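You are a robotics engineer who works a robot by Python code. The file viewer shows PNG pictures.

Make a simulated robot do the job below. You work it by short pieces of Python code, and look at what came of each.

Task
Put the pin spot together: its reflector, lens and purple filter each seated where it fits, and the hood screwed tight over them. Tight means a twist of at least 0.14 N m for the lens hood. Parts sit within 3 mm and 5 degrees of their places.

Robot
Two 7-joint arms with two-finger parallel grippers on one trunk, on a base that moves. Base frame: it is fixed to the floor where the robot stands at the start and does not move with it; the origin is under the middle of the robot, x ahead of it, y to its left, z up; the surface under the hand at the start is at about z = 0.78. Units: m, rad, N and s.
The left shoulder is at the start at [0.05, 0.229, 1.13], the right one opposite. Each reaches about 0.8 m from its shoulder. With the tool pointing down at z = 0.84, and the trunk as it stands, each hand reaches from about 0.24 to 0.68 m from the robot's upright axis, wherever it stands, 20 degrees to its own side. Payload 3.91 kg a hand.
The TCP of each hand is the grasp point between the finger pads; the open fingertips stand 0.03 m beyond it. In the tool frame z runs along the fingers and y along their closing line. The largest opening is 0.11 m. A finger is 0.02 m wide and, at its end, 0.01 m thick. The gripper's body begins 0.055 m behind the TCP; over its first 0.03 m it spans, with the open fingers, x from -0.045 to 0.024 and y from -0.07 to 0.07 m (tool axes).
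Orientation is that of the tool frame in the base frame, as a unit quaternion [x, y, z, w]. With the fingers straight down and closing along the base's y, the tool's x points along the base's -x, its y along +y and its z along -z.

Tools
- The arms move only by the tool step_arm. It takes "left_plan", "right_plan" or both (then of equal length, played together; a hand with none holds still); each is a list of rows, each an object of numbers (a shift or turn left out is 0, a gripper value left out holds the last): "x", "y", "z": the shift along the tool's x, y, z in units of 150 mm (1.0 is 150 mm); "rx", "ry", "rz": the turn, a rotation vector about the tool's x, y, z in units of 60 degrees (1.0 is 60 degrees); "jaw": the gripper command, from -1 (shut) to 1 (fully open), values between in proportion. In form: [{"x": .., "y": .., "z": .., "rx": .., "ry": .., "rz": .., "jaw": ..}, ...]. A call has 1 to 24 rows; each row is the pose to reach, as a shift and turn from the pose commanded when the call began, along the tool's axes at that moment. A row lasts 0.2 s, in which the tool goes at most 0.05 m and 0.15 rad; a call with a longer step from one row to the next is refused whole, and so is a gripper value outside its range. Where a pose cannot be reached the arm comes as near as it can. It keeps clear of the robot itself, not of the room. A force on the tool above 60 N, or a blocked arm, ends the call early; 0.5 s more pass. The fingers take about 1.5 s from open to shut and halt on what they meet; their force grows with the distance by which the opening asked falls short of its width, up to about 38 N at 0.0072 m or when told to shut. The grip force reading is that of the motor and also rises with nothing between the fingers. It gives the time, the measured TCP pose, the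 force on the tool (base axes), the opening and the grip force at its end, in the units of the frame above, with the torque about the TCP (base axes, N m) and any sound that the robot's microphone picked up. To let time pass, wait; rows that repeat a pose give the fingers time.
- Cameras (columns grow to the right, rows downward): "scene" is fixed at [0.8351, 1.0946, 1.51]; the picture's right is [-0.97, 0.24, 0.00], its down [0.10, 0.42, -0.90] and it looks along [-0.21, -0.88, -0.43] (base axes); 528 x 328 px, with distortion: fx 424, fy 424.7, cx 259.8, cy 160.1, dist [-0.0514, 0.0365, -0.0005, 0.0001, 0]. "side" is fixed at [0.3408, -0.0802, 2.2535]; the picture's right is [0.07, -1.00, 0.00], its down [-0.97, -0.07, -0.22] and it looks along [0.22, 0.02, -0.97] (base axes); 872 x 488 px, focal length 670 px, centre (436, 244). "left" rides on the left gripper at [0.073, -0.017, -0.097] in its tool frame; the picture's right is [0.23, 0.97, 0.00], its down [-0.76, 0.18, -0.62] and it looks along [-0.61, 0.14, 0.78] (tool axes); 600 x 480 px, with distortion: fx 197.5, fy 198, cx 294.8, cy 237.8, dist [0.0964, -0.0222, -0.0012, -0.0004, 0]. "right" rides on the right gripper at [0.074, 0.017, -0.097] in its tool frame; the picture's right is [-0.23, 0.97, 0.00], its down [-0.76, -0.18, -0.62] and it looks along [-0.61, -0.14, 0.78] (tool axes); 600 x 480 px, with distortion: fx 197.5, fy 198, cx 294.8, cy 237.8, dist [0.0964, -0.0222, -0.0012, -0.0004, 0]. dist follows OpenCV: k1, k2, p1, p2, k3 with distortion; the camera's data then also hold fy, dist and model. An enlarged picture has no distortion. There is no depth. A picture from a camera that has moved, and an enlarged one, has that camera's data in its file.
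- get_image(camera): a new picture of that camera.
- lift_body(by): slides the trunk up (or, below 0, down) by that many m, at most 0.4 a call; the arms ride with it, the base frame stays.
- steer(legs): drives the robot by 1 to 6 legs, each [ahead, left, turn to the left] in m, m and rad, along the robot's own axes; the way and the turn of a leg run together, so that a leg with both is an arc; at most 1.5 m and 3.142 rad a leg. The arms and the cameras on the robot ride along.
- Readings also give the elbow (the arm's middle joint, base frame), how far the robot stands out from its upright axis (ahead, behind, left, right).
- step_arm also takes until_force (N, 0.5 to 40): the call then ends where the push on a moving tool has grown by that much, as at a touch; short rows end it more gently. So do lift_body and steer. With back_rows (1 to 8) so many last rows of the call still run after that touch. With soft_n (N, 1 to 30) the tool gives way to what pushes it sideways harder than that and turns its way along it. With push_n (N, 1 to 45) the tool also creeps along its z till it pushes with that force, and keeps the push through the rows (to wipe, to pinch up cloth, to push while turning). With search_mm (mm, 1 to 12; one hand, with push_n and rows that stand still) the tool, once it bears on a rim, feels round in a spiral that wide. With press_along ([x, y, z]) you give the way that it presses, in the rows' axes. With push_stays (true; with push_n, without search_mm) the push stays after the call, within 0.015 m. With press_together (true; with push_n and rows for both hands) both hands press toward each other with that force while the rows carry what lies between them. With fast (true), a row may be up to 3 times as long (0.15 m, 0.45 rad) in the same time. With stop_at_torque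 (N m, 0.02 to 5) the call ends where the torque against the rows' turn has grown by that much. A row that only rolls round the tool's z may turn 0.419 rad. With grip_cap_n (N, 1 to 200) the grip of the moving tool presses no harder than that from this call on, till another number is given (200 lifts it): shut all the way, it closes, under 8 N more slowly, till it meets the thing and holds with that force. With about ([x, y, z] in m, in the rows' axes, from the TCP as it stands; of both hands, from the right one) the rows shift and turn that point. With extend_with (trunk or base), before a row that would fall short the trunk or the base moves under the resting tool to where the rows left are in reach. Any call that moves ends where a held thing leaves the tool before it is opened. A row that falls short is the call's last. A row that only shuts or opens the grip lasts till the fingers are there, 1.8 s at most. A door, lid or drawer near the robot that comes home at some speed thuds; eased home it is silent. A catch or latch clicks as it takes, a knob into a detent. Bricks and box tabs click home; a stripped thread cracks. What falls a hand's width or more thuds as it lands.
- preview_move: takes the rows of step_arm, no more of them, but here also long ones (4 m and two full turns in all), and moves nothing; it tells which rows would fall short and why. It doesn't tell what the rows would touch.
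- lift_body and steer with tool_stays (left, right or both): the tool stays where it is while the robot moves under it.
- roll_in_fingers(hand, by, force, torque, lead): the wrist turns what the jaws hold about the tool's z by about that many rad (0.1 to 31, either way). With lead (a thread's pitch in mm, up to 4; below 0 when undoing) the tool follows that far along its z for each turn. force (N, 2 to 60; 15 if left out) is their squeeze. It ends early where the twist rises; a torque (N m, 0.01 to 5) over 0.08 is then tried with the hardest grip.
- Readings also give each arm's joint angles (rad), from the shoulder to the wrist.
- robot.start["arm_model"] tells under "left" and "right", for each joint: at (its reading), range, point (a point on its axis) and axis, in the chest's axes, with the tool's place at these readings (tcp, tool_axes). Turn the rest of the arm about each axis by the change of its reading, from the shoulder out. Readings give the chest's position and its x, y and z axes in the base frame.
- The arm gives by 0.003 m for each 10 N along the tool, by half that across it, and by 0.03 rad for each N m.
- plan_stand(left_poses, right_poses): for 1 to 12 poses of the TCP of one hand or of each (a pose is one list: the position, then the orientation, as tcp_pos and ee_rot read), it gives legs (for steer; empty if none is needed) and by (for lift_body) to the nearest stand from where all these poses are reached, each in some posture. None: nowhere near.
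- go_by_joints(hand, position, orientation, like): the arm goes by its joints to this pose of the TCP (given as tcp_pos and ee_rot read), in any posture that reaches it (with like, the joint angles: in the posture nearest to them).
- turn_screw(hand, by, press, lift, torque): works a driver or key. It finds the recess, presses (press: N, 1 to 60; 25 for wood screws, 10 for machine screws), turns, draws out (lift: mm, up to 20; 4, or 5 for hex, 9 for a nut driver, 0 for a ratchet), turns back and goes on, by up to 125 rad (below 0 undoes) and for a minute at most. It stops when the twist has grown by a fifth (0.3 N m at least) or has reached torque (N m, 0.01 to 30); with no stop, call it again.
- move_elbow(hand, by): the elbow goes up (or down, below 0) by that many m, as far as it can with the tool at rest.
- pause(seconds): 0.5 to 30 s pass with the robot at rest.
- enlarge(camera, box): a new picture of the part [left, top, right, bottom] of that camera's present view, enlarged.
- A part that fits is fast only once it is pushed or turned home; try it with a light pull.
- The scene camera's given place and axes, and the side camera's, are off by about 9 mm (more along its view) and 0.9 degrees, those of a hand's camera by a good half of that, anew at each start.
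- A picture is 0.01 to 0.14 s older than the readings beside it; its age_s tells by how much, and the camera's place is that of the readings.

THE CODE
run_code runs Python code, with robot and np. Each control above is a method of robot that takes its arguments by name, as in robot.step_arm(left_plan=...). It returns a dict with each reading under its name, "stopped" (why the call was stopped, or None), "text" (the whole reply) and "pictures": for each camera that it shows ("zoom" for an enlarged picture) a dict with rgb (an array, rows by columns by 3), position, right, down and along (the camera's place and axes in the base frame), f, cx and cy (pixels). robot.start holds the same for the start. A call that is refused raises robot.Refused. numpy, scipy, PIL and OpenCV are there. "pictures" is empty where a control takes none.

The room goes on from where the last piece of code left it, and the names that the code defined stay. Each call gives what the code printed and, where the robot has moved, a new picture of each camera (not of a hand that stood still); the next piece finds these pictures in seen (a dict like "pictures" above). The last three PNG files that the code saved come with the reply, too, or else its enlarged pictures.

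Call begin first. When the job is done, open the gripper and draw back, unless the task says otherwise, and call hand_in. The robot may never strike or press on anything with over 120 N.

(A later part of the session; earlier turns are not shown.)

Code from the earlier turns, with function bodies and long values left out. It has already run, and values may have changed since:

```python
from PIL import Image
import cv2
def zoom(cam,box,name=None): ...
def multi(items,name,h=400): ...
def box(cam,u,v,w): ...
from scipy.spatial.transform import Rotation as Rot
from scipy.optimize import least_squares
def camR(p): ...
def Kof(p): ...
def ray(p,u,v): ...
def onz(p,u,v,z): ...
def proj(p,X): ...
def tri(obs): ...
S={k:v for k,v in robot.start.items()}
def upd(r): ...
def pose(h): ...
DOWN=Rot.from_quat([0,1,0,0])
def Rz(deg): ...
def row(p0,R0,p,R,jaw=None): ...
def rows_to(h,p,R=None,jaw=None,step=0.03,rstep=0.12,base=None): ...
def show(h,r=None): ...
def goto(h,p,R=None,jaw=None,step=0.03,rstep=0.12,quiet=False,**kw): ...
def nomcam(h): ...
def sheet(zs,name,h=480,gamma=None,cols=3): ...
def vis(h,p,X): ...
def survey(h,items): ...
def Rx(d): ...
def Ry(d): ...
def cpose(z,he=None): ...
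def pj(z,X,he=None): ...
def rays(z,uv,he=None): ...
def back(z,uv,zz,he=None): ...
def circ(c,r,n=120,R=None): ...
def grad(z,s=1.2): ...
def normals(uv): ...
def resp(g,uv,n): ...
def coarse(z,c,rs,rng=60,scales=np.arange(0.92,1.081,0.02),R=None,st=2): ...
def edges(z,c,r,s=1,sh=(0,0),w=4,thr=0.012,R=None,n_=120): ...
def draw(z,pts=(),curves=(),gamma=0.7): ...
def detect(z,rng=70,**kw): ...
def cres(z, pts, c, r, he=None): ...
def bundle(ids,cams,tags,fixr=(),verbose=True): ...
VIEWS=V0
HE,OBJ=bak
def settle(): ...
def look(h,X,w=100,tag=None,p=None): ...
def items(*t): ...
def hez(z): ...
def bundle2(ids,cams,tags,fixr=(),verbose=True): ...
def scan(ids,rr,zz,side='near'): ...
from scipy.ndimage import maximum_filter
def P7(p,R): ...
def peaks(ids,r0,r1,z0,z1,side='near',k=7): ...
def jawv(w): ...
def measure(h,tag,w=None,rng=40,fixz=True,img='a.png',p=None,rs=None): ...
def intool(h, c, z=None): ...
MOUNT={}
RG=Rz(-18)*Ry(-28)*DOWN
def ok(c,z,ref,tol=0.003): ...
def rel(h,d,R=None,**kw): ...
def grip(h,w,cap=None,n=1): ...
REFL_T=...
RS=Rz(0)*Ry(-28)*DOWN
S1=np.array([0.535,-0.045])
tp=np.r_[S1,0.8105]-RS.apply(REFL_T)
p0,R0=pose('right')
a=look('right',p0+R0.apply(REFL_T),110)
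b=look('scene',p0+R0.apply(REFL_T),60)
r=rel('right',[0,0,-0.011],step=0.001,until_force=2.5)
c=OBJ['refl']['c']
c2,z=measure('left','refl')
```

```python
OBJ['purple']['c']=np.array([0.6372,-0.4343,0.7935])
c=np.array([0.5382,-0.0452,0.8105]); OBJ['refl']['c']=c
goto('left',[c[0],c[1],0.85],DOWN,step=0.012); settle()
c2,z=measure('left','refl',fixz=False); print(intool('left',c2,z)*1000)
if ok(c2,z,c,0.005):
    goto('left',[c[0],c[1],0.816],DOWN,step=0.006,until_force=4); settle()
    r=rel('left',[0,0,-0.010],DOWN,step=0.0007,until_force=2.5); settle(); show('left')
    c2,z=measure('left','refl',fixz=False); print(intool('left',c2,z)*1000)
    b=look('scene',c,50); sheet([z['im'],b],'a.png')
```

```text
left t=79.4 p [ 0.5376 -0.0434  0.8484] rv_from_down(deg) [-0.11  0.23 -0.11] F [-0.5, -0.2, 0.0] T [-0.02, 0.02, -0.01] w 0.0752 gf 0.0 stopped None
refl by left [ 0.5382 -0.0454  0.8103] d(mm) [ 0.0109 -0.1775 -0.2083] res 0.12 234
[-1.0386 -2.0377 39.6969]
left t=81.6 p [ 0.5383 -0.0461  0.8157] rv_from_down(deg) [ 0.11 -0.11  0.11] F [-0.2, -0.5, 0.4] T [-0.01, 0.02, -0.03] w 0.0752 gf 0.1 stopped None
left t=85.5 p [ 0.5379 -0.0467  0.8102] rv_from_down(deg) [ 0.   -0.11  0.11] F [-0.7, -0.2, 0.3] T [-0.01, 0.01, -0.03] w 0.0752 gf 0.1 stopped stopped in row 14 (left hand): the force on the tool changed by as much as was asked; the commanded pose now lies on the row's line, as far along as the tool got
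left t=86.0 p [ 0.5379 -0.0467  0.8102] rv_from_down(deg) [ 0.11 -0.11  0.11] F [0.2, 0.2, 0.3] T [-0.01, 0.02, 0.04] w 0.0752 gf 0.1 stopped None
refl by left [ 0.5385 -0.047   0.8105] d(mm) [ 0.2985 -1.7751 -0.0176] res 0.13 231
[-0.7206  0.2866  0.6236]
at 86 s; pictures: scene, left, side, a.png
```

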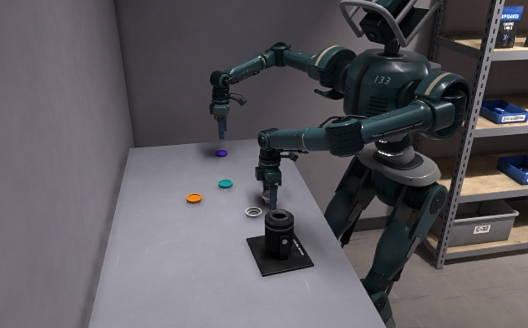

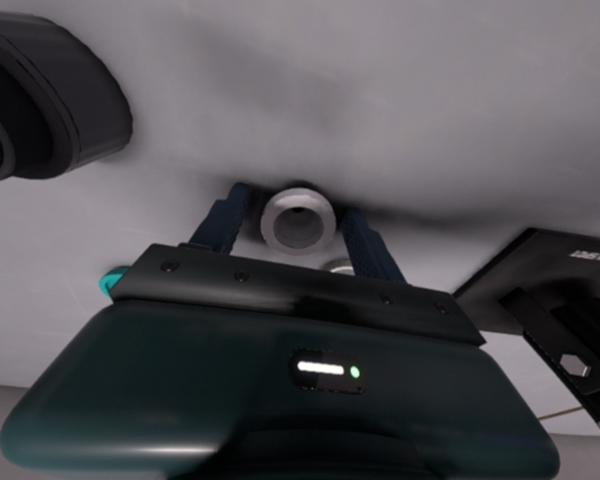

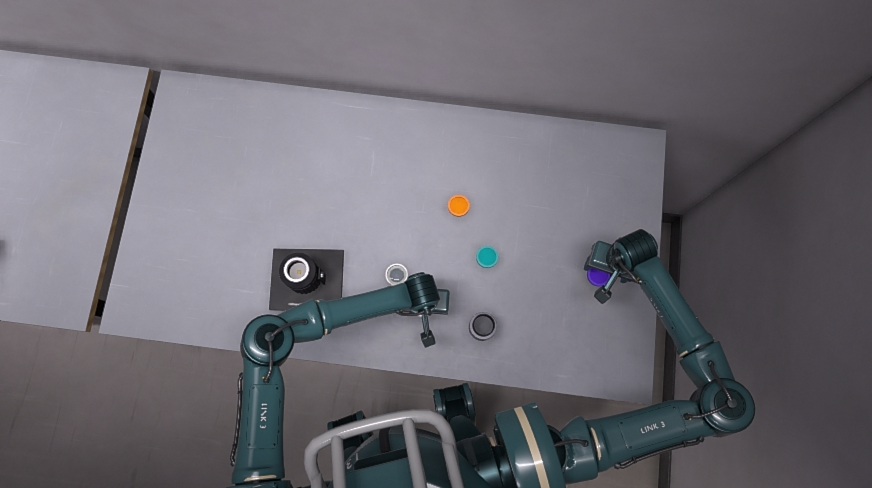

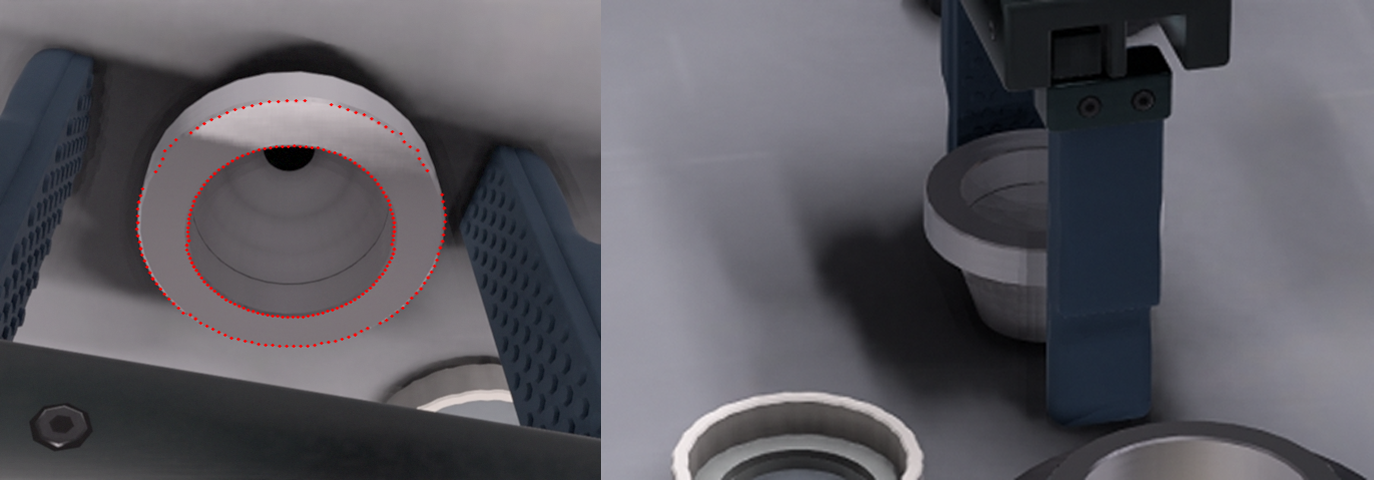

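```python
def servo(h,tag,want,R,n=3,tol=0.0005,**kw):
    for k in range(n+1):
        c2,z=measure(h,tag,fixz=False,**kw); t=intool(h,c2,z); e=t-np.array(want); print(' in tool',t*1000)
        if not ok(c2,z,OBJ[tag]['c'],0.006): print('NOT OK'); return None
        if np.abs(e).max()<tol or k==n: return t
        p0,R0=pose(h); goto(h,p0+R0.apply(e),R,step=0.005,until_force=5); settle()
t=servo('left','refl',[0,0,0.0233],DOWN)
if t is not None:
    grip('left',0,cap=15); settle()
    c2,z=measure('left','refl',fixz=False); HELD=intool('left',c2,z); print(HELD*1000)
```

```text
refl by left [ 0.5385 -0.047   0.8104] d(mm) [ 0.3247 -1.7633 -0.051 ] res 0.13 231
 in tool [-0.7467  0.2983  0.6572]
left t=87.4 p [ 0.539  -0.0461  0.8348] rv_from_down(deg) [ 0.11 -0.11  0.11] F [-0.5, 0.6, -0.8] T [0.01, 0.03, -0.03] w 0.0752 gf 0.1 stopped None
refl by left [ 0.5382 -0.0474  0.8101] d(mm) [-0.0114 -2.1749 -0.3607] res 0.12 230
 in tool [ 0.0411 -0.5318 24.2909]
left t=88.6 p [ 0.5377 -0.0465  0.8337] rv_from_down(deg) [ 0.11 -0.11  0.11] F [0.4, -0.1, -0.3] T [0.03, -0.02, -0.03] w 0.0752 gf 0.1 stopped None
refl by left [ 0.5389 -0.0457  0.8109] d(mm) [ 0.7333 -0.4542  0.4405] res 0.12 229
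 in tool [-0.2116  0.0163 22.8216]
left t=90.9 p [ 0.5389 -0.0464  0.8323] rv_from_down(deg) [-0.23 -0.11  0.  ] F [0.7, 0.2, -0.2] T [-0.01, 0.02, 0.0] w 0.0496 gf 14.7 stopped None
refl by left [ 0.5387 -0.0446  0.8092] d(mm) [ 0.4807  0.5634 -1.3067] res 0.12 234
[ 0.4049  0.1704 22.7105]
at 91 s; pictures: scene, left, side, a.png
```

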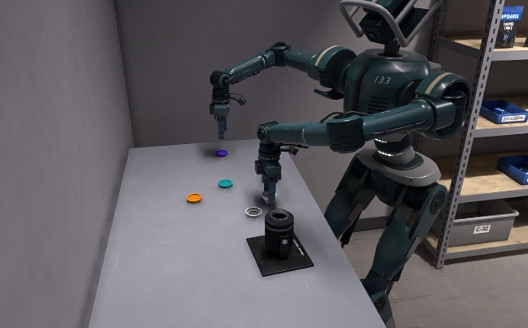

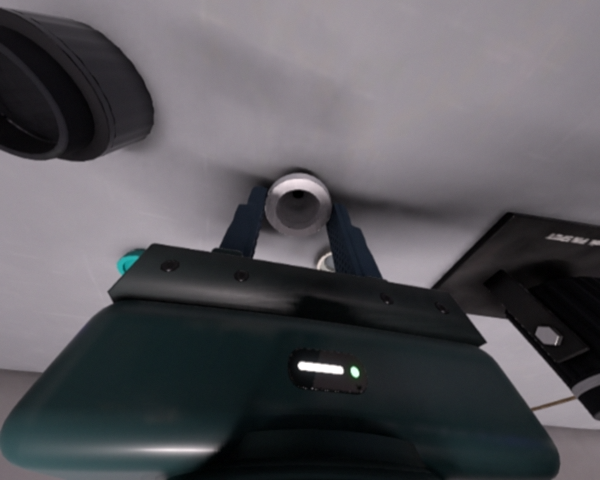

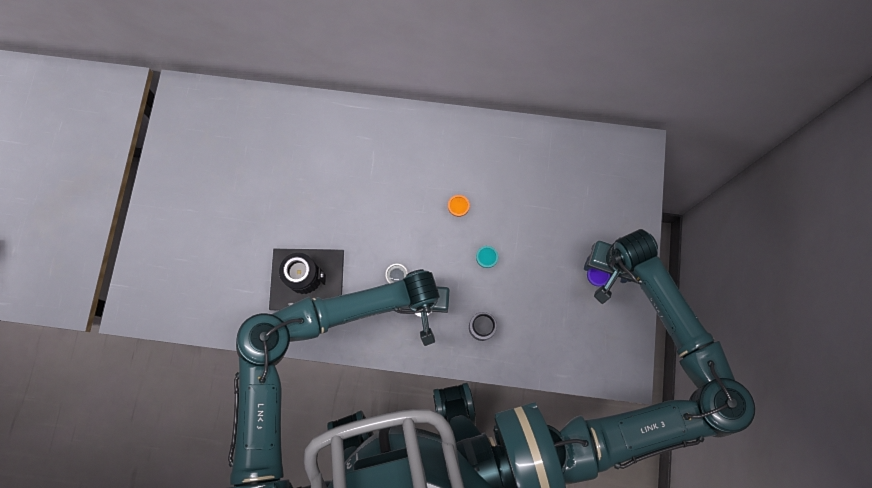

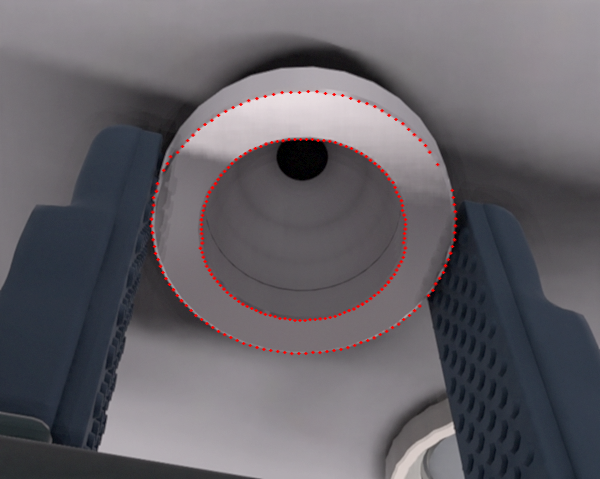

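```python
N=OBJ['neck']['c']
rel('left',[0,0,0.02],DOWN,step=0.007)
goto('left',[0.54,-0.04,1.0],DOWN,step=0.025)
goto('left',[N[0]+0.03,N[1],0.985],DOWN,step=0.025); settle()
def tcpcam(h,z):
    Rc=Rot.from_matrix(camR(z)); Rt=Rc*MOUNT[h][1].inv(); return z['position']-Rt.apply(MOUNT[h][0]),Rt
c2,z=measure('left','neck',fixz=False,w=110); print(intool('left',c2,z)*1000)
p0,R0=pose('left')
b=look('scene',p0+[0,0,-0.05],70); a=look('left',p0+R0.apply(HELD),90)
sheet([z['im'],a,b],'a.png',gamma=0.8)
```

```text
left t=92.4 p [ 0.5385 -0.0446  0.8521] rv_from_down(deg) [-0.23 -0.11  0.  ] F [0.5, 0.1, 0.0] T [-0.02, 0.0, 0.0] w 0.0497 gf 14.3 stopped None
left t=94.1 p [ 0.5419 -0.0411  1.0003] rv_from_down(deg) [0.23 0.23 0.  ] F [0.1, -0.5, -0.8] T [0.01, 0.01, -0.03] w 0.0497 gf 14.4 stopped None
left t=96.7 p [0.6113 0.2144 0.9829] rv_from_down(deg) [ 0.   -0.11 -0.11] F [-0.1, -0.3, -0.3] T [0.02, 0.0, 0.01] w 0.0497 gf 13.9 stopped None
neck by left [0.5802 0.2176 0.9065] d(mm) [-0.5574  1.3321  0.7797] res 0.09 185
[30.3341  1.061  76.3713]
at 97 s; pictures: scene, left, side, a.png
```

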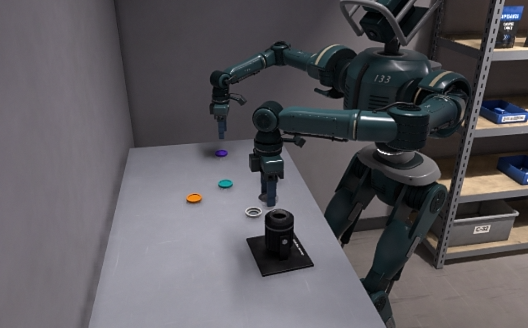

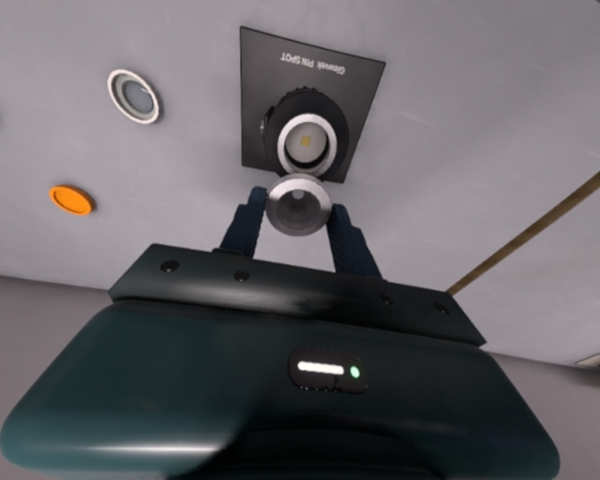

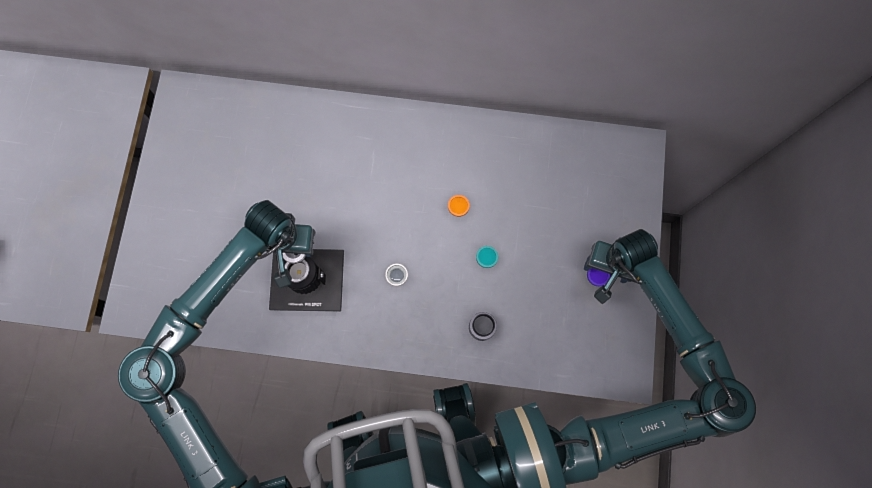

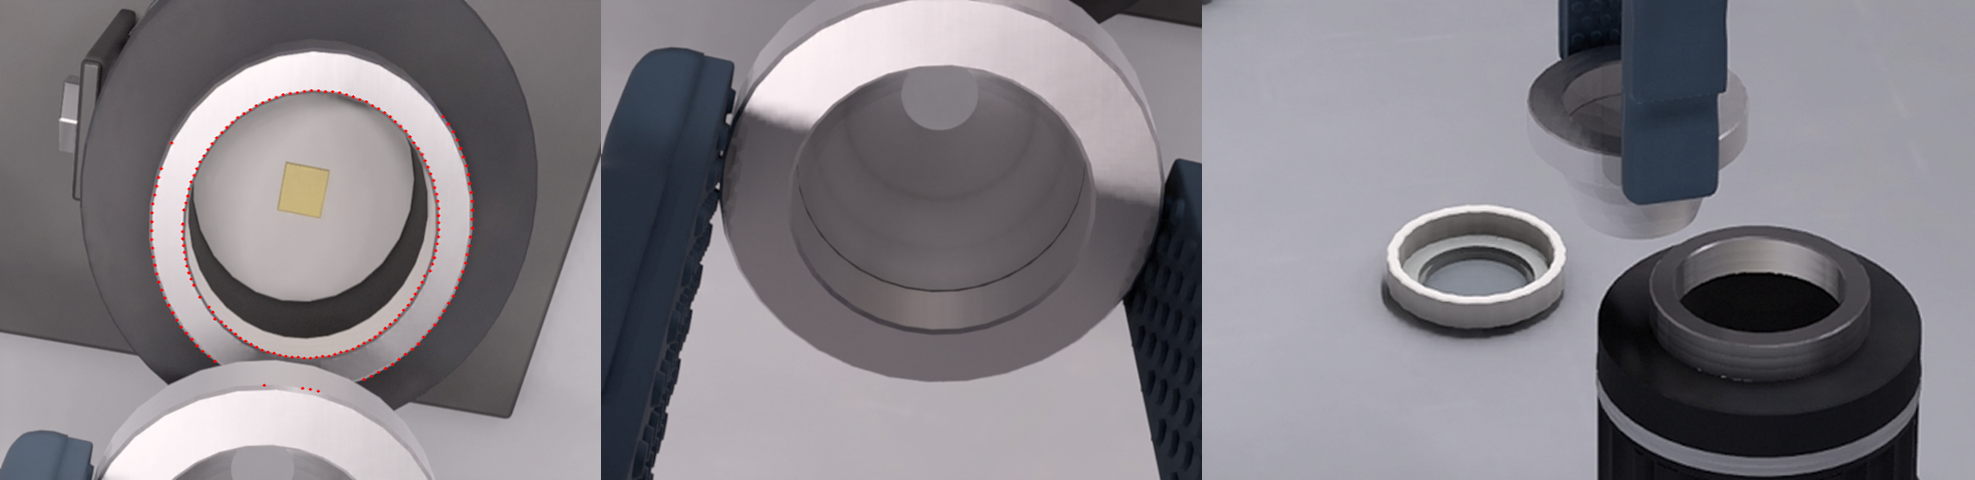

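```python
from matplotlib.path import Path
```

```text
Traceback (most recent call last):
  File "code30", line 2, in <module>
    from matplotlib.path import Path
ModuleNotFoundError: No module named 'matplotlib'
at 97 s; pictures: none, as the robot has not moved
```

```python
def heldmask(z,h,held,depth=0.008,r=0.0255,extra=()):
    pt,Rt=tcpcam(h,z); m=np.zeros(z['rgb'].shape[:2],np.uint8)
    def hull(Q): cv2.fillConvexPoly(m,cv2.convexHull(np.round(pj(z,pt+Rt.apply(Q))).astype(np.int32)),1)
    if held is not None:
        hull(np.vstack([circ(held,r,40),circ(held+[0,0,depth],r,40)]+[circ(held+[0,0,d],rr,40) for rr,d in extra]))
    w=S[h+'_grip_width']/2
    for s in(-1,1):
        hull(np.array([[x,s*(w+y),zz] for x in(-.011,.011) for y in(-.001,.014) for zz in(-0.04,.031)]))
    return cv2.dilate(m,np.ones((11,11),np.uint8))
def fitcircles(z,c0,circles,mask=None,rng=24,fixz=False,free=None,R=None,ws=(5,3,2.5)):
    # circles: (r,dz,side) with side 'all', 'near' or 'far'
    g=grad(z,1.2); g2=grad(z,2.0); c=np.array(c0,float); H,W=z['rgb'].shape[:2]; o=cpose(z)[0]
    def model(c):
        out=[]
        for r,dz,side in circles:
            X=circ(c+[0,0,dz],r,160); uv=pj(z,X); n=normals(uv)
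            k=(uv[:,0]>6)&(uv[:,0]<W-7)&(uv[:,1]>6)&(uv[:,1]<H-7)
            d=(o-c)[:2]; d/=np.linalg.norm(d); a=(X-c)[:,:2]@d/r
            if side=='near': k&=a>0.3
            if side=='far': k&=a<-0.1
            if side=='sil': k&=a<0.35
            if mask is not None: k&=mask[np.clip(uv[:,1],0,H-1).astype(int),np.clip(uv[:,0],0,W-1).astype(int)]==0
            out.append((uv[k],n[k]))
        return out
    M=model(c); uv=np.vstack([m[0] for m in M]); n=np.vstack([m[1] for m in M])
    sh=np.array(np.meshgrid(np.arange(-rng,rng+1,1.5),np.arange(-rng,rng+1,1.5))).reshape(2,-1).T
    sc=np.sqrt(np.minimum(resp(g2,uv[None]+sh[:,None],n[None]),0.05)).mean(1); c=back(z,pj(z,c)[0]+sh[sc.argmax()],c[2])[0]
    for w in ws:
        pts=[]
        for uv,n in model(c):
            if len(uv)==0: pts.append(uv); continue
            t=np.arange(-w,w+.01,0.2); q=uv[:,None]+n[:,None]*t[None,:,None]; v=resp(g,q,n[:,None]); i=v.argmax(1)
            pts.append(q[np.arange(len(uv)),i][(v.max(1)>0.01)&(i>0)&(i<len(t)-1)])
        zc=c[2]
        f=lambda x: np.concatenate([cres(z,p_,(np.r_[x,zc] if fixz else x)+[0,0,dz],r) for p_,(r,dz,_) in zip(pts,circles)])
        s=least_squares(f,c[:2] if fixz else c,loss='soft_l1',f_scale=0.15,x_scale=0.001); c=np.r_[s.x,zc] if fixz else s.x
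    z['im']=draw(z,pts); z['fit']=(np.median(np.abs(s.fun)).round(2),[len(p) for p in pts]); z['cp']=pts
    return c
def freecircle(z,c,pts,r,dz):
    s=least_squares(lambda x:cres(z,pts,c+[0,0,x[1]],x[0]),[r,dz],loss='soft_l1',f_scale=0.15,x_scale=0.001); return s.x
m=heldmask(z,'left',HELD)
LAMP=[(0.02566,0,'all'),(0.0201,0,'all'),(0.0379,-0.0103,'sil')]
c=fitcircles(z,c2,LAMP,m); print(c,z['fit'])
for p_,(r,dz,_) in zip(z['cp'],LAMP): print(freecircle(z,c2,p_,r,dz)*1000)
Image.fromarray(z['im']).save('a.png')
```

```text
[0.5802 0.2175 0.9066] (np.float64(0.09), [75, 155, 63])
[25.4621  0.8673]
[20.1515 -0.1733]
[37.6876 -9.5787]
at 97 s; pictures: a.png
```

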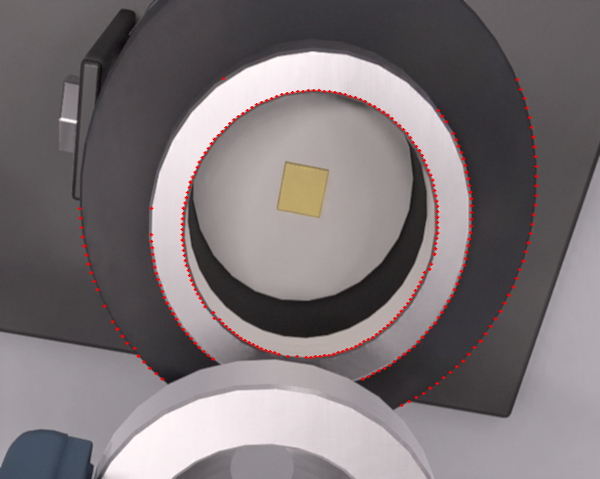

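```python
zn=z
def radial(z,c,dz,r0,r1,a0,a1):
    g=grad(z,0.8); o=cpose(z)[0]; a=np.arctan2(*(o-c)[1::-1])+np.linspace(a0,a1,80); out=[]
    rr=np.arange(r0,r1,0.00005)
    for r in rr:
        uv=pj(z,np.c_[c[0]+r*np.cos(a),c[1]+r*np.sin(a),c[2]+dz+0*a]); d=np.gradient(uv,axis=0); n=np.c_[d[:,1],-d[:,0]]; n/=np.linalg.norm(n,axis=1)[:,None]
        out.append(resp(g,uv,n).mean())
    out=np.array(out); pk=[i for i in range(1,len(rr)-1) if out[i]>out[i-1] and out[i]>=out[i+1] and out[i]>0.012]
    print(dz,(a0,a1),['%.2f(%.3f)'%(rr[i]*1000,out[i]) for i in pk])
for a in[(-0.6,0.6),(1.2,1.9),(-1.9,-1.2),(2.1,2.5),(-2.5,-2.1)]: radial(z,c,0,0.018,0.028,*a)
p0,R0=pose('left'); pt,Rt=tcpcam('left',z); e=c-(pt+Rt.apply(HELD)); print(e)
goto('left',p0+[e[0],e[1],e[2]+0.038],DOWN,step=0.008); settle()
def seeneck(h,held,w=130,circles=None,c0=None,**kw):
    p=nomcam(h); p2=dict(p);p2['cam']=h; oo,RR=cpose(p2); p2['position']=oo; p2['right'],p2['down'],p2['along']=RR.T
    z=look(h,OBJ['neck']['c']+[0,0,0.002],w,'neck',p2)
    m=heldmask(z,h,held,**kw); c=fitcircles(z,OBJ['neck']['c'] if c0 is None else c0,circles or LAMP,m)
    pt,Rt=tcpcam(h,z); hw=pt+Rt.apply(held); e=c-hw
    print('lamp',c,z['fit'],'lamp - held (mm)',e*1000); return e,z
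LAMP=[(0.0250,0,'near'),(0.0201,0,'all'),(0.0379,-0.0103,'sil')]
e,z=seeneck('left',HELD,extra=[(0.015,0.031)])
p0,R0=pose('left'); b=look('scene',p0+[0,0,-0.05],70)
sheet([z['im'],b],'a.png',h=600)
```

```text
0 (-0.6, 0.6) ['19.15(0.058)', '19.70(0.163)', '20.10(0.670)', '25.00(0.711)', '25.50(0.187)', '26.45(0.048)']
0 (1.2, 1.9) ['18.15(0.283)', '18.90(0.234)', '19.85(0.416)', '20.30(0.561)', '25.25(0.408)', '25.65(0.422)']
0 (-1.9, -1.2) ['18.20(0.288)', '18.55(0.225)', '19.10(0.209)', '19.85(0.335)', '20.30(0.497)', '20.85(0.012)', '25.20(0.379)', '25.60(0.549)', '26.45(0.028)']
0 (2.1, 2.5) ['20.00(0.607)', '20.50(0.423)', '21.95(0.013)', '23.15(0.043)', '24.75(0.019)', '25.75(0.399)', '26.55(0.038)', '26.75(0.039)', '27.35(0.038)', '27.80(0.040)']
0 (-2.5, -2.1) ['19.95(0.480)', '20.50(0.404)', '25.75(0.606)', '26.50(0.019)']
[-0.0297  0.001  -0.0537]
left t=98.5 p [0.5806 0.2161 0.9683] rv_from_down(deg) [0.23 0.34 0.  ] F [0.2, -0.9, 0.1] T [-0.03, 0.03, 0.0] w 0.0497 gf 14.4 stopped None
lamp [0.5807 0.2168 0.9067] (np.float64(0.11), [59, 54, 24]) lamp - held (mm) [ -0.1987  -0.9575 -39.5702]
at 99 s; pictures: scene, left, side, a.png
```

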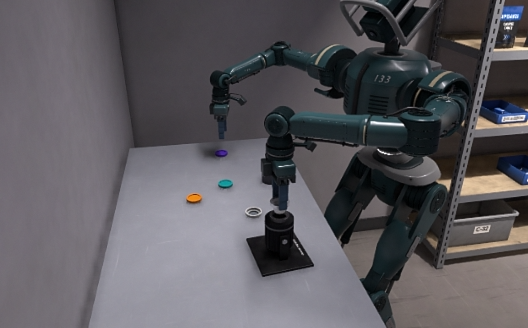

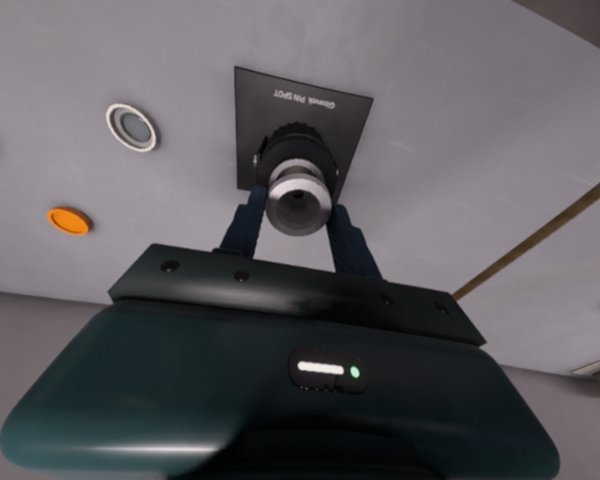

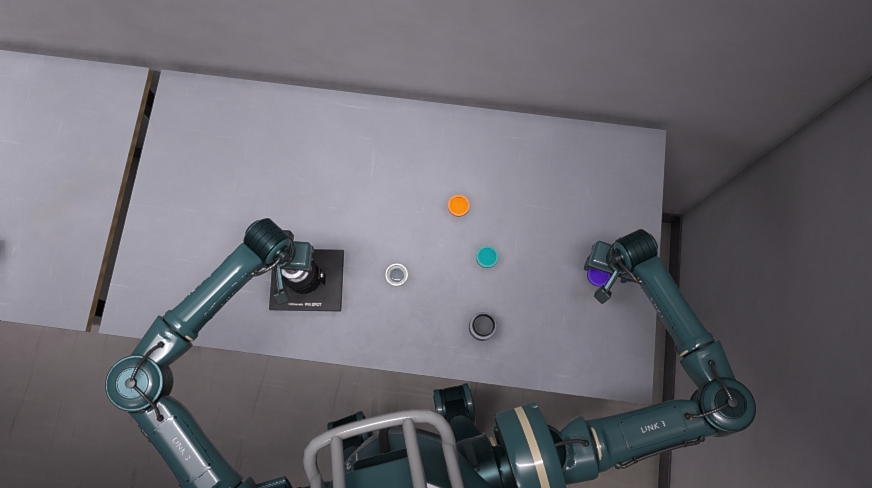

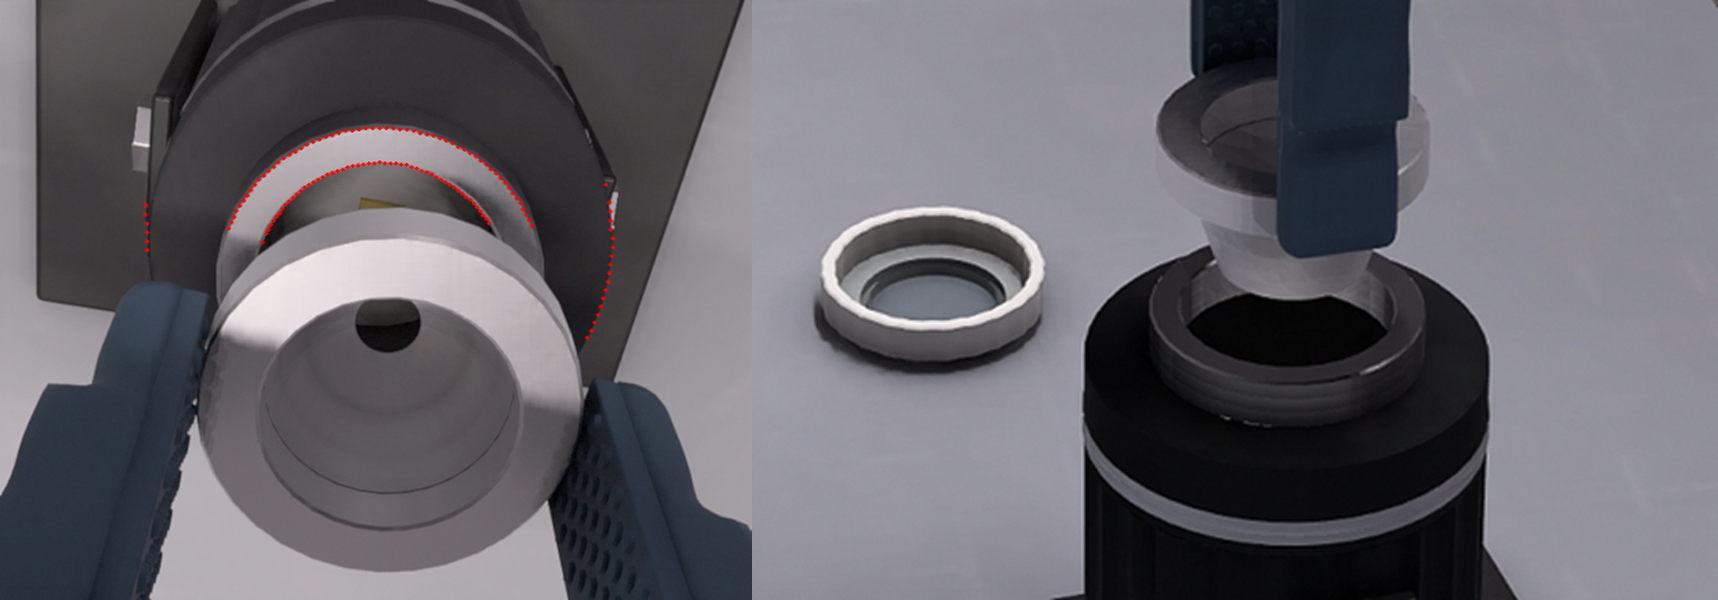

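```python
rel('left',[e[0],e[1],-0.004],step=0.004); 
r=rel('left',[0,0,-0.018],step=0.003,until_force=3); settle()
e,z=seeneck('left',HELD,extra=[(0.015,0.031)])
p0,R0=pose('left'); b=look('scene',p0+[0,0,-0.04],60)
sheet([z['im'],b],'a.png',h=600)
```

```text
left t=99.7 p [0.5806 0.2151 0.9651] rv_from_down(deg) [0.23 0.34 0.  ] F [0.4, -0.2, -0.2] T [-0.01, 0.0, -0.04] w 0.0497 gf 14.5 stopped None
left t=101.5 p [0.5806 0.2129 0.9467] rv_from_down(deg) [0.23 0.34 0.  ] F [0.4, 0.2, 0.2] T [0.01, 0.0, 0.0] w 0.0497 gf 13.9 stopped None
lamp [0.5811 0.2172 0.9045] (np.float64(0.05), [36, 0, 15]) lamp - held (mm) [  0.6281   2.763  -18.9276]
at 102 s; pictures: scene, left, side, a.png
```

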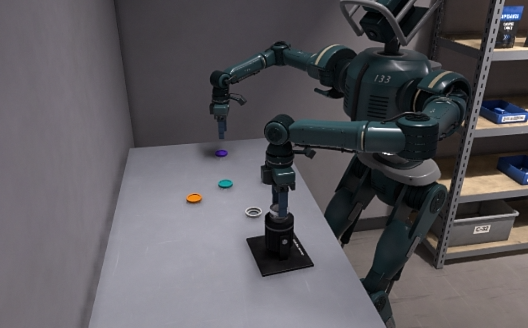

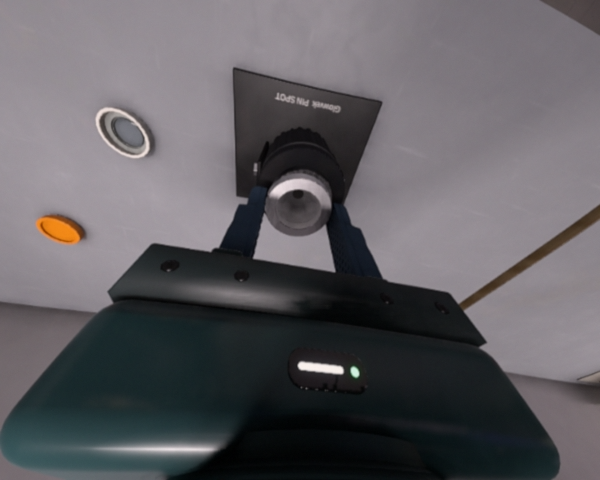

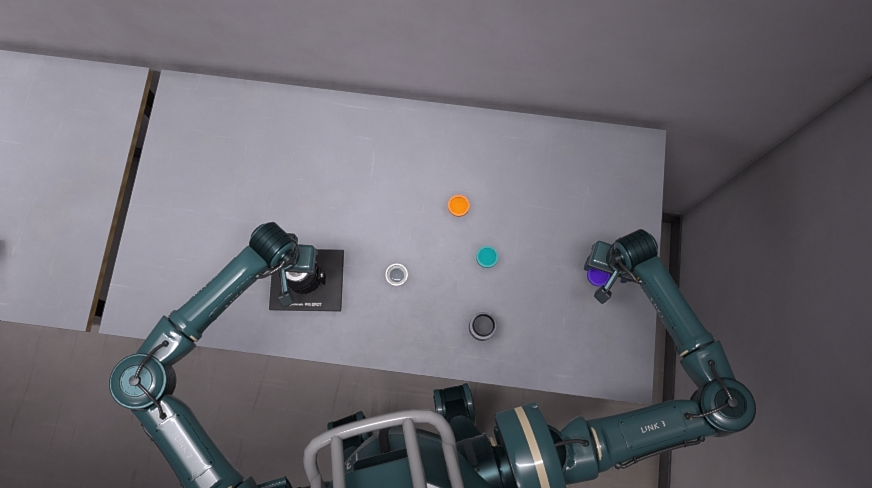

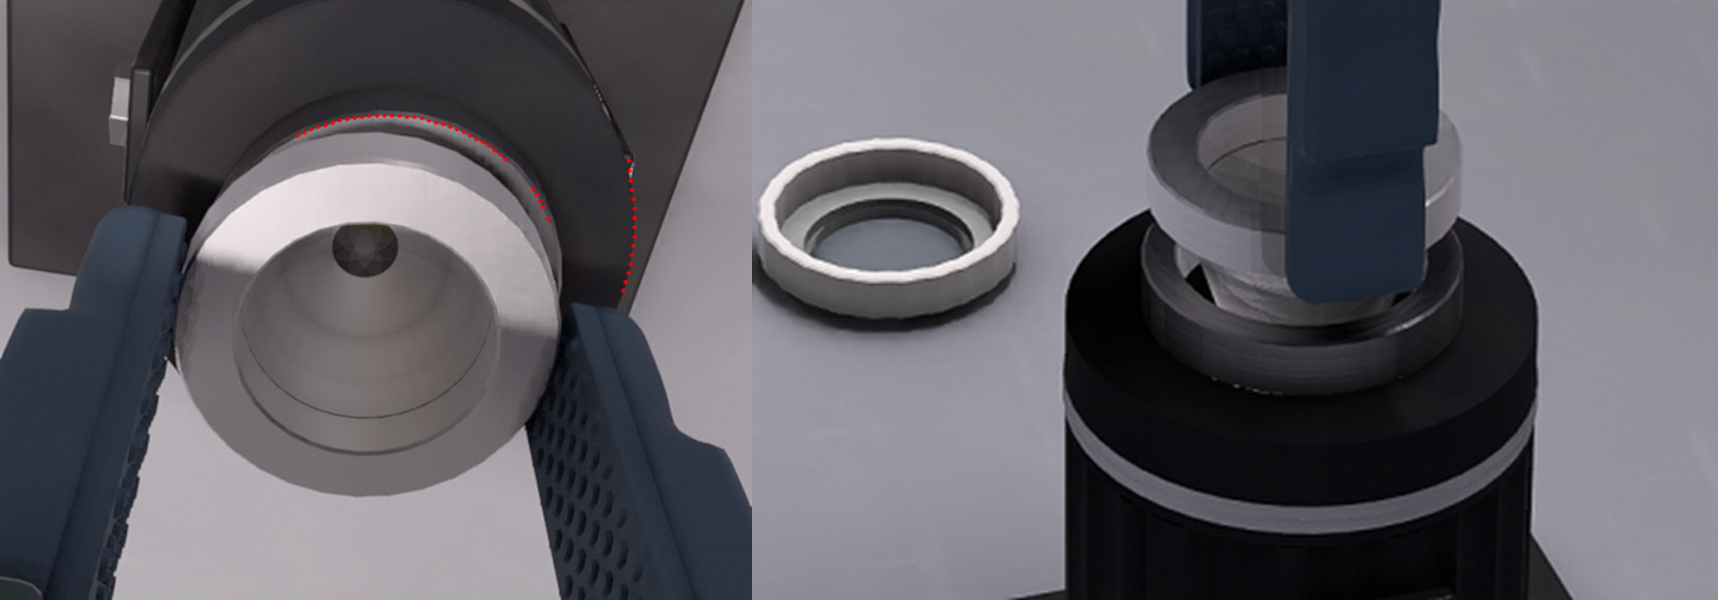

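```python
def scanv(vs,r0,r1,z0,z1,k=8,a=1.2):
    rr=np.arange(r0,r1,0.0001); zz=np.arange(z0,z1,0.0002); M=np.zeros((len(zz),len(rr)))
    for z,c in vs:
        g=grad(z,0.8); o,_=cpose(z); t=np.arctan2(*(o-c)[1::-1])+np.linspace(-a,a,50)
        for i,dz in enumerate(zz):
            for j,r in enumerate(rr):
                uv=pj(z,np.c_[c[0]+r*np.cos(t),c[1]+r*np.sin(t),c[2]+dz+0*t]); d=np.gradient(uv,axis=0); n=np.c_[d[:,1],-d[:,0]]; n/=np.linalg.norm(n,axis=1)[:,None]
                M[i,j]+=np.sqrt(resp(g,uv,n)).mean()
    pk=np.argwhere((M==maximum_filter(M,7))); pk=sorted(pk,key=lambda q:-M[tuple(q)])[:k]
    print(['r%.1f dz%.1f (%.3f)'%(rr[j]*1000,zz[i]*1000,M[i,j]/len(vs)) for i,j in pk])
vs=[]
for zz_ in [VIEWS[12],VIEWS[14],VIEWS[16],zn]:
    c=fitcircles(zz_,OBJ['neck']['c'],LAMP); print(c,zz_['fit']); vs.append((zz_,c))
scanv(vs,0.035,0.040,-0.034,-0.006)
scanv(vs,0.024,0.027,-0.013,-0.007)
a=look('left',OBJ['neck']['c']+[0,0,-0.02],150); Image.fromarray(draw(a,gamma=0.5)).save('a.png')
```

```text
[0.5806 0.2156 0.9052] (np.float64(0.1), [20, 144, 98])
[0.5808 0.2165 0.9055] (np.float64(0.09), [42, 140, 98])
[0.5812 0.217  0.905 ] (np.float64(0.13), [15, 131, 96])
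[0.5802 0.2175 0.9067] (np.float64(0.07), [65, 157, 67])
['r38.0 dz-21.8 (0.502)', 'r38.2 dz-26.8 (0.422)', 'r37.7 dz-10.4 (0.304)', 'r35.4 dz-31.4 (0.211)', 'r39.8 dz-7.4 (0.180)', 'r38.0 dz-14.2 (0.145)', 'r35.0 dz-19.0 (0.145)', 'r35.8 dz-7.4 (0.085)']
['r24.2 dz-10.4 (0.278)', 'r24.0 dz-8.2 (0.276)', 'r24.6 dz-7.2 (0.274)', 'r25.3 dz-10.8 (0.257)', 'r25.4 dz-8.0 (0.248)', 'r26.4 dz-9.2 (0.196)']
at 102 s; pictures: a.png
```

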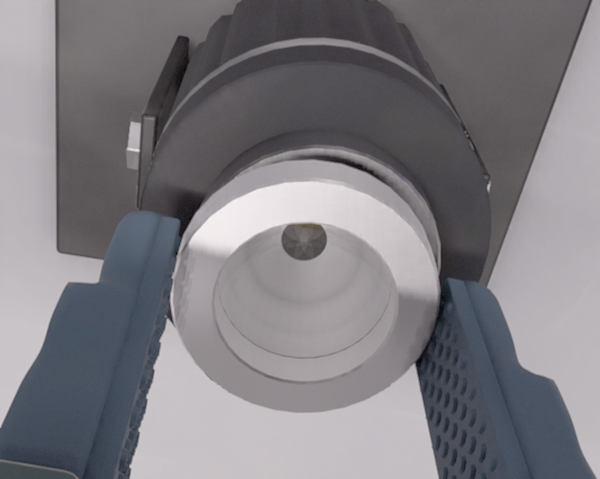

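```python
LAMP=[(0.0250,0,'near'),(0.0201,0,'all'),(0.0378,-0.0104,'all'),(0.0380,-0.0218,'near'),(0.0382,-0.0268,'near')]
def sceneoff(h,held,hc,depth=0.008,w=60,lamp=None):
    N=OBJ['neck']['c']; pt,Rt=pose(h); hw=pt+Rt.apply(held)
    p=nomcam('scene'); p2=dict(p);p2['cam']='scene'; oo,RR=cpose(p2); p2['position']=oo; p2['right'],p2['down'],p2['along']=RR.T
    z=look('scene',(N+hw)/2,w,'neck',p2)
    def mk(Qs):
        m=np.zeros(z['rgb'].shape[:2],np.uint8)
        for Q in Qs: cv2.fillConvexPoly(m,cv2.convexHull(np.round(pj(z,Q)).astype(np.int32)),1)
        return cv2.dilate(m,np.ones((7,7),np.uint8))
    wd=S[h+'_grip_width']/2
    fing=[pt+Rt.apply(np.array([[x,s*(wd+y),zz] for x in(-.011,.011) for y in(-.001,.014) for zz in(-0.06,.031)])) for s in(-1,1)]
    near=min(fing,key=lambda Q:np.linalg.norm(Q.mean(0)-oo))
    c1=fitcircles(z,N,lamp or [(0.0378,-0.0104,'all'),(0.0380,-0.0218,'near'),(0.0382,-0.0268,'near')],mk([near,np.vstack([circ(hw,0.027),circ([hw[0],hw[1],N[2]],0.027)])]),rng=9,fixz=True,ws=(3,2)); a=z['cp']
    c2=fitcircles(z,hw,hc,mk([near]),rng=12,fixz=True,ws=(3,2)); z['im']=draw(z,a+z['cp'])
    v=N-oo; u=np.array([-v[1],v[0],0]); u/=np.linalg.norm(u); u*=np.sign(u[0])
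    print('scene: lamp',c1,'held',c2,'across',u[:2],'lamp-held across mm %.2f'%((c1-c2)@u*1000))
    return (c1-c2)@u,u,z
def align(h,held,hc,**kw):
    e,z=seeneck(h,held,w=150,**kw); s,u,zs=sceneoff(h,held,hc)
    e2=e.copy(); e2[0]=(s-e[1]*u[1])/u[0]; print('x by hand %.2f, by scene %.2f; y %.2f; z %.2f'%(e[0]*1e3,e2[0]*1e3,e[1]*1e3,e[2]*1e3))
    sheet([z['im'],zs['im']],'a.png',h=600); return (e+e2)/2
RC=[(0.0249,0,'sil'),(0.0172,0,'all'),(0.0249,-0.008,'near')]
e=align('left',HELD,RC)
rel('left',[e[0],e[1],0],step=0.002); settle()
e=align('left',HELD,RC)
```

```text
lamp [0.5809 0.2171 0.9053] (np.float64(0.06), [26, 0, 59, 53, 46]) lamp - held (mm) [  0.439    2.6526 -18.1626]
scene: lamp [0.5805 0.2159 0.9058] held [0.5796 0.2131 0.9237] across [ 0.9597 -0.2809] lamp-held across mm 0.15
x by hand 0.44, by scene 0.93; y 2.65; z -18.16
left t=102.7 p [0.5797 0.2164 0.9456] rv_from_down(deg) [0.23 0.34 0.  ] F [0.1, -0.4, 0.0] T [0.01, -0.01, -0.02] w 0.0497 gf 14.5 stopped None
lamp [0.5795 0.2162 0.9052] (np.float64(0.07), [46, 0, 57, 44, 40]) lamp - held (mm) [ -0.3685  -0.9023 -18.3053]
scene: lamp [0.5806 0.216  0.9058] held [0.5801 0.2155 0.9228] across [ 0.9597 -0.2809] lamp-held across mm 0.30
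x by hand -0.37, by scene 0.05; y -0.90; z -18.31
at 103 s; pictures: scene, left, side, a.png
```

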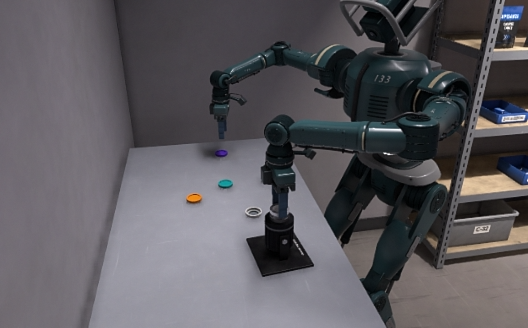

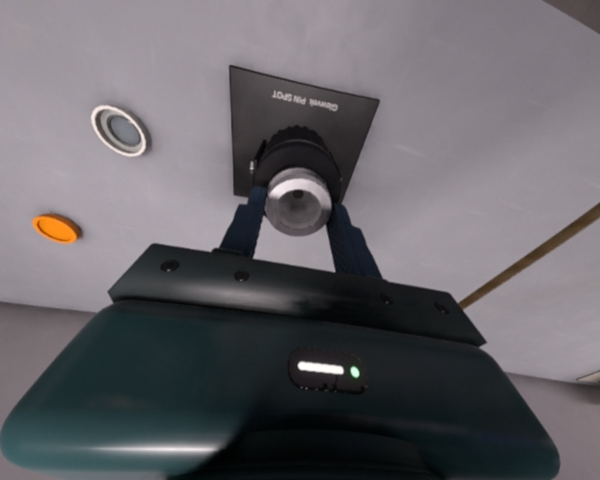

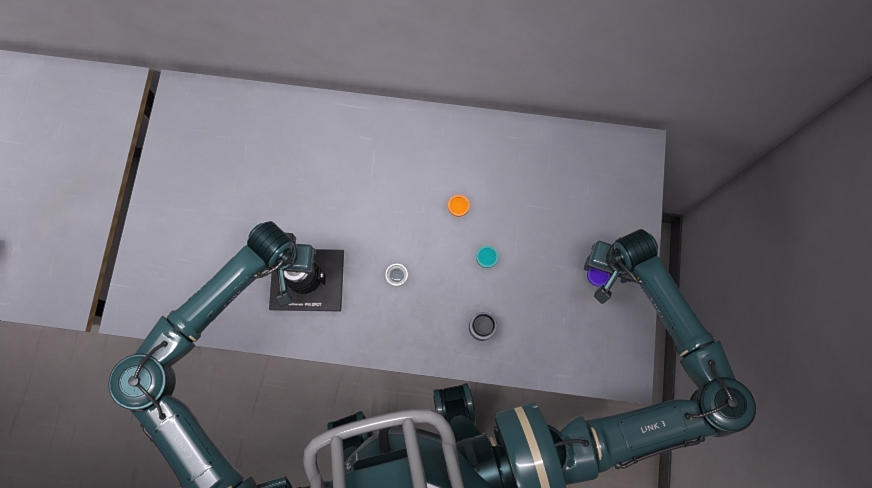

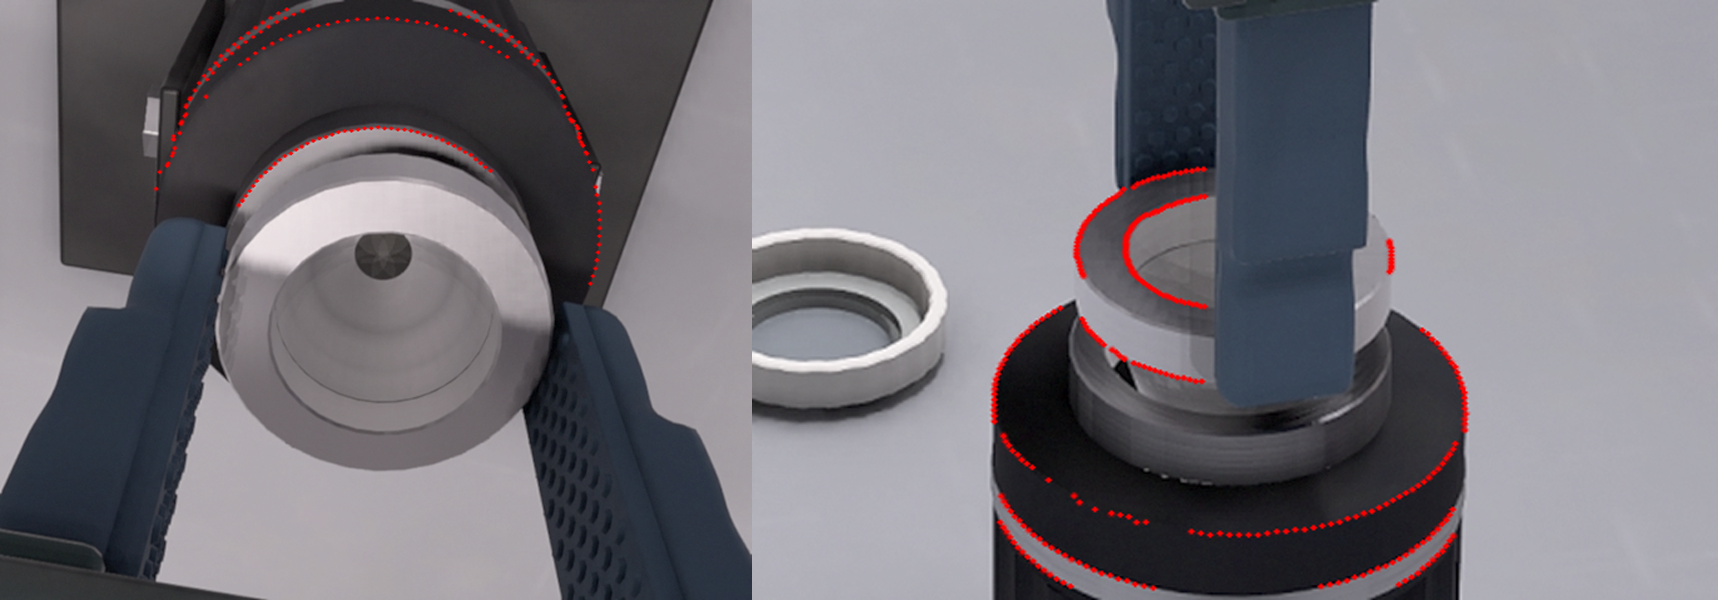

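```python
r=rel('left',[0.6*e[0],0.6*e[1],-0.005],step=0.001,until_force=3); settle()
e=align('left',HELD,RC)
if not r['stopped']:
    r=rel('left',[0.6*e[0],0.6*e[1],-0.003],step=0.001,until_force=3); settle()
    e=align('left',HELD,RC)
```

```text
left t=104.8 p [0.5822 0.2168 0.9415] rv_from_down(deg) [0.23 0.34 0.  ] F [-0.5, -0.8, -1.4] T [-0.01, 0.0, -0.01] w 0.0497 gf 13.7 stopped None
lamp [0.5812 0.2178 0.907 ] (np.float64(0.07), [42, 0, 65, 58, 48]) lamp - held (mm) [ -0.5686  -0.8677 -13.9742]
scene: lamp [0.5805 0.2157 0.9058] held [0.5804 0.2158 0.9188] across [ 0.9597 -0.2809] lamp-held across mm 0.13
x by hand -0.57, by scene -0.12; y -0.87; z -13.97
left t=106.4 p [0.5809 0.2162 0.9379] rv_from_down(deg) [0.23 0.23 0.  ] F [-0.1, 0.8, -0.3] T [-0.01, 0.0, 0.01] w 0.0497 gf 14.2 stopped None
lamp [0.5797 0.2161 0.9063] (np.float64(0.07), [0, 0, 60, 40, 36]) lamp - held (mm) [  0.2854  -0.0103 -10.4538]
scene: lamp [0.5805 0.2157 0.9058] held [0.5796 0.2148 0.9152] across [ 0.9597 -0.2809] lamp-held across mm 0.63
x by hand 0.29, by scene 0.65; y -0.01; z -10.45
at 107 s; pictures: scene, left, side, a.png
```

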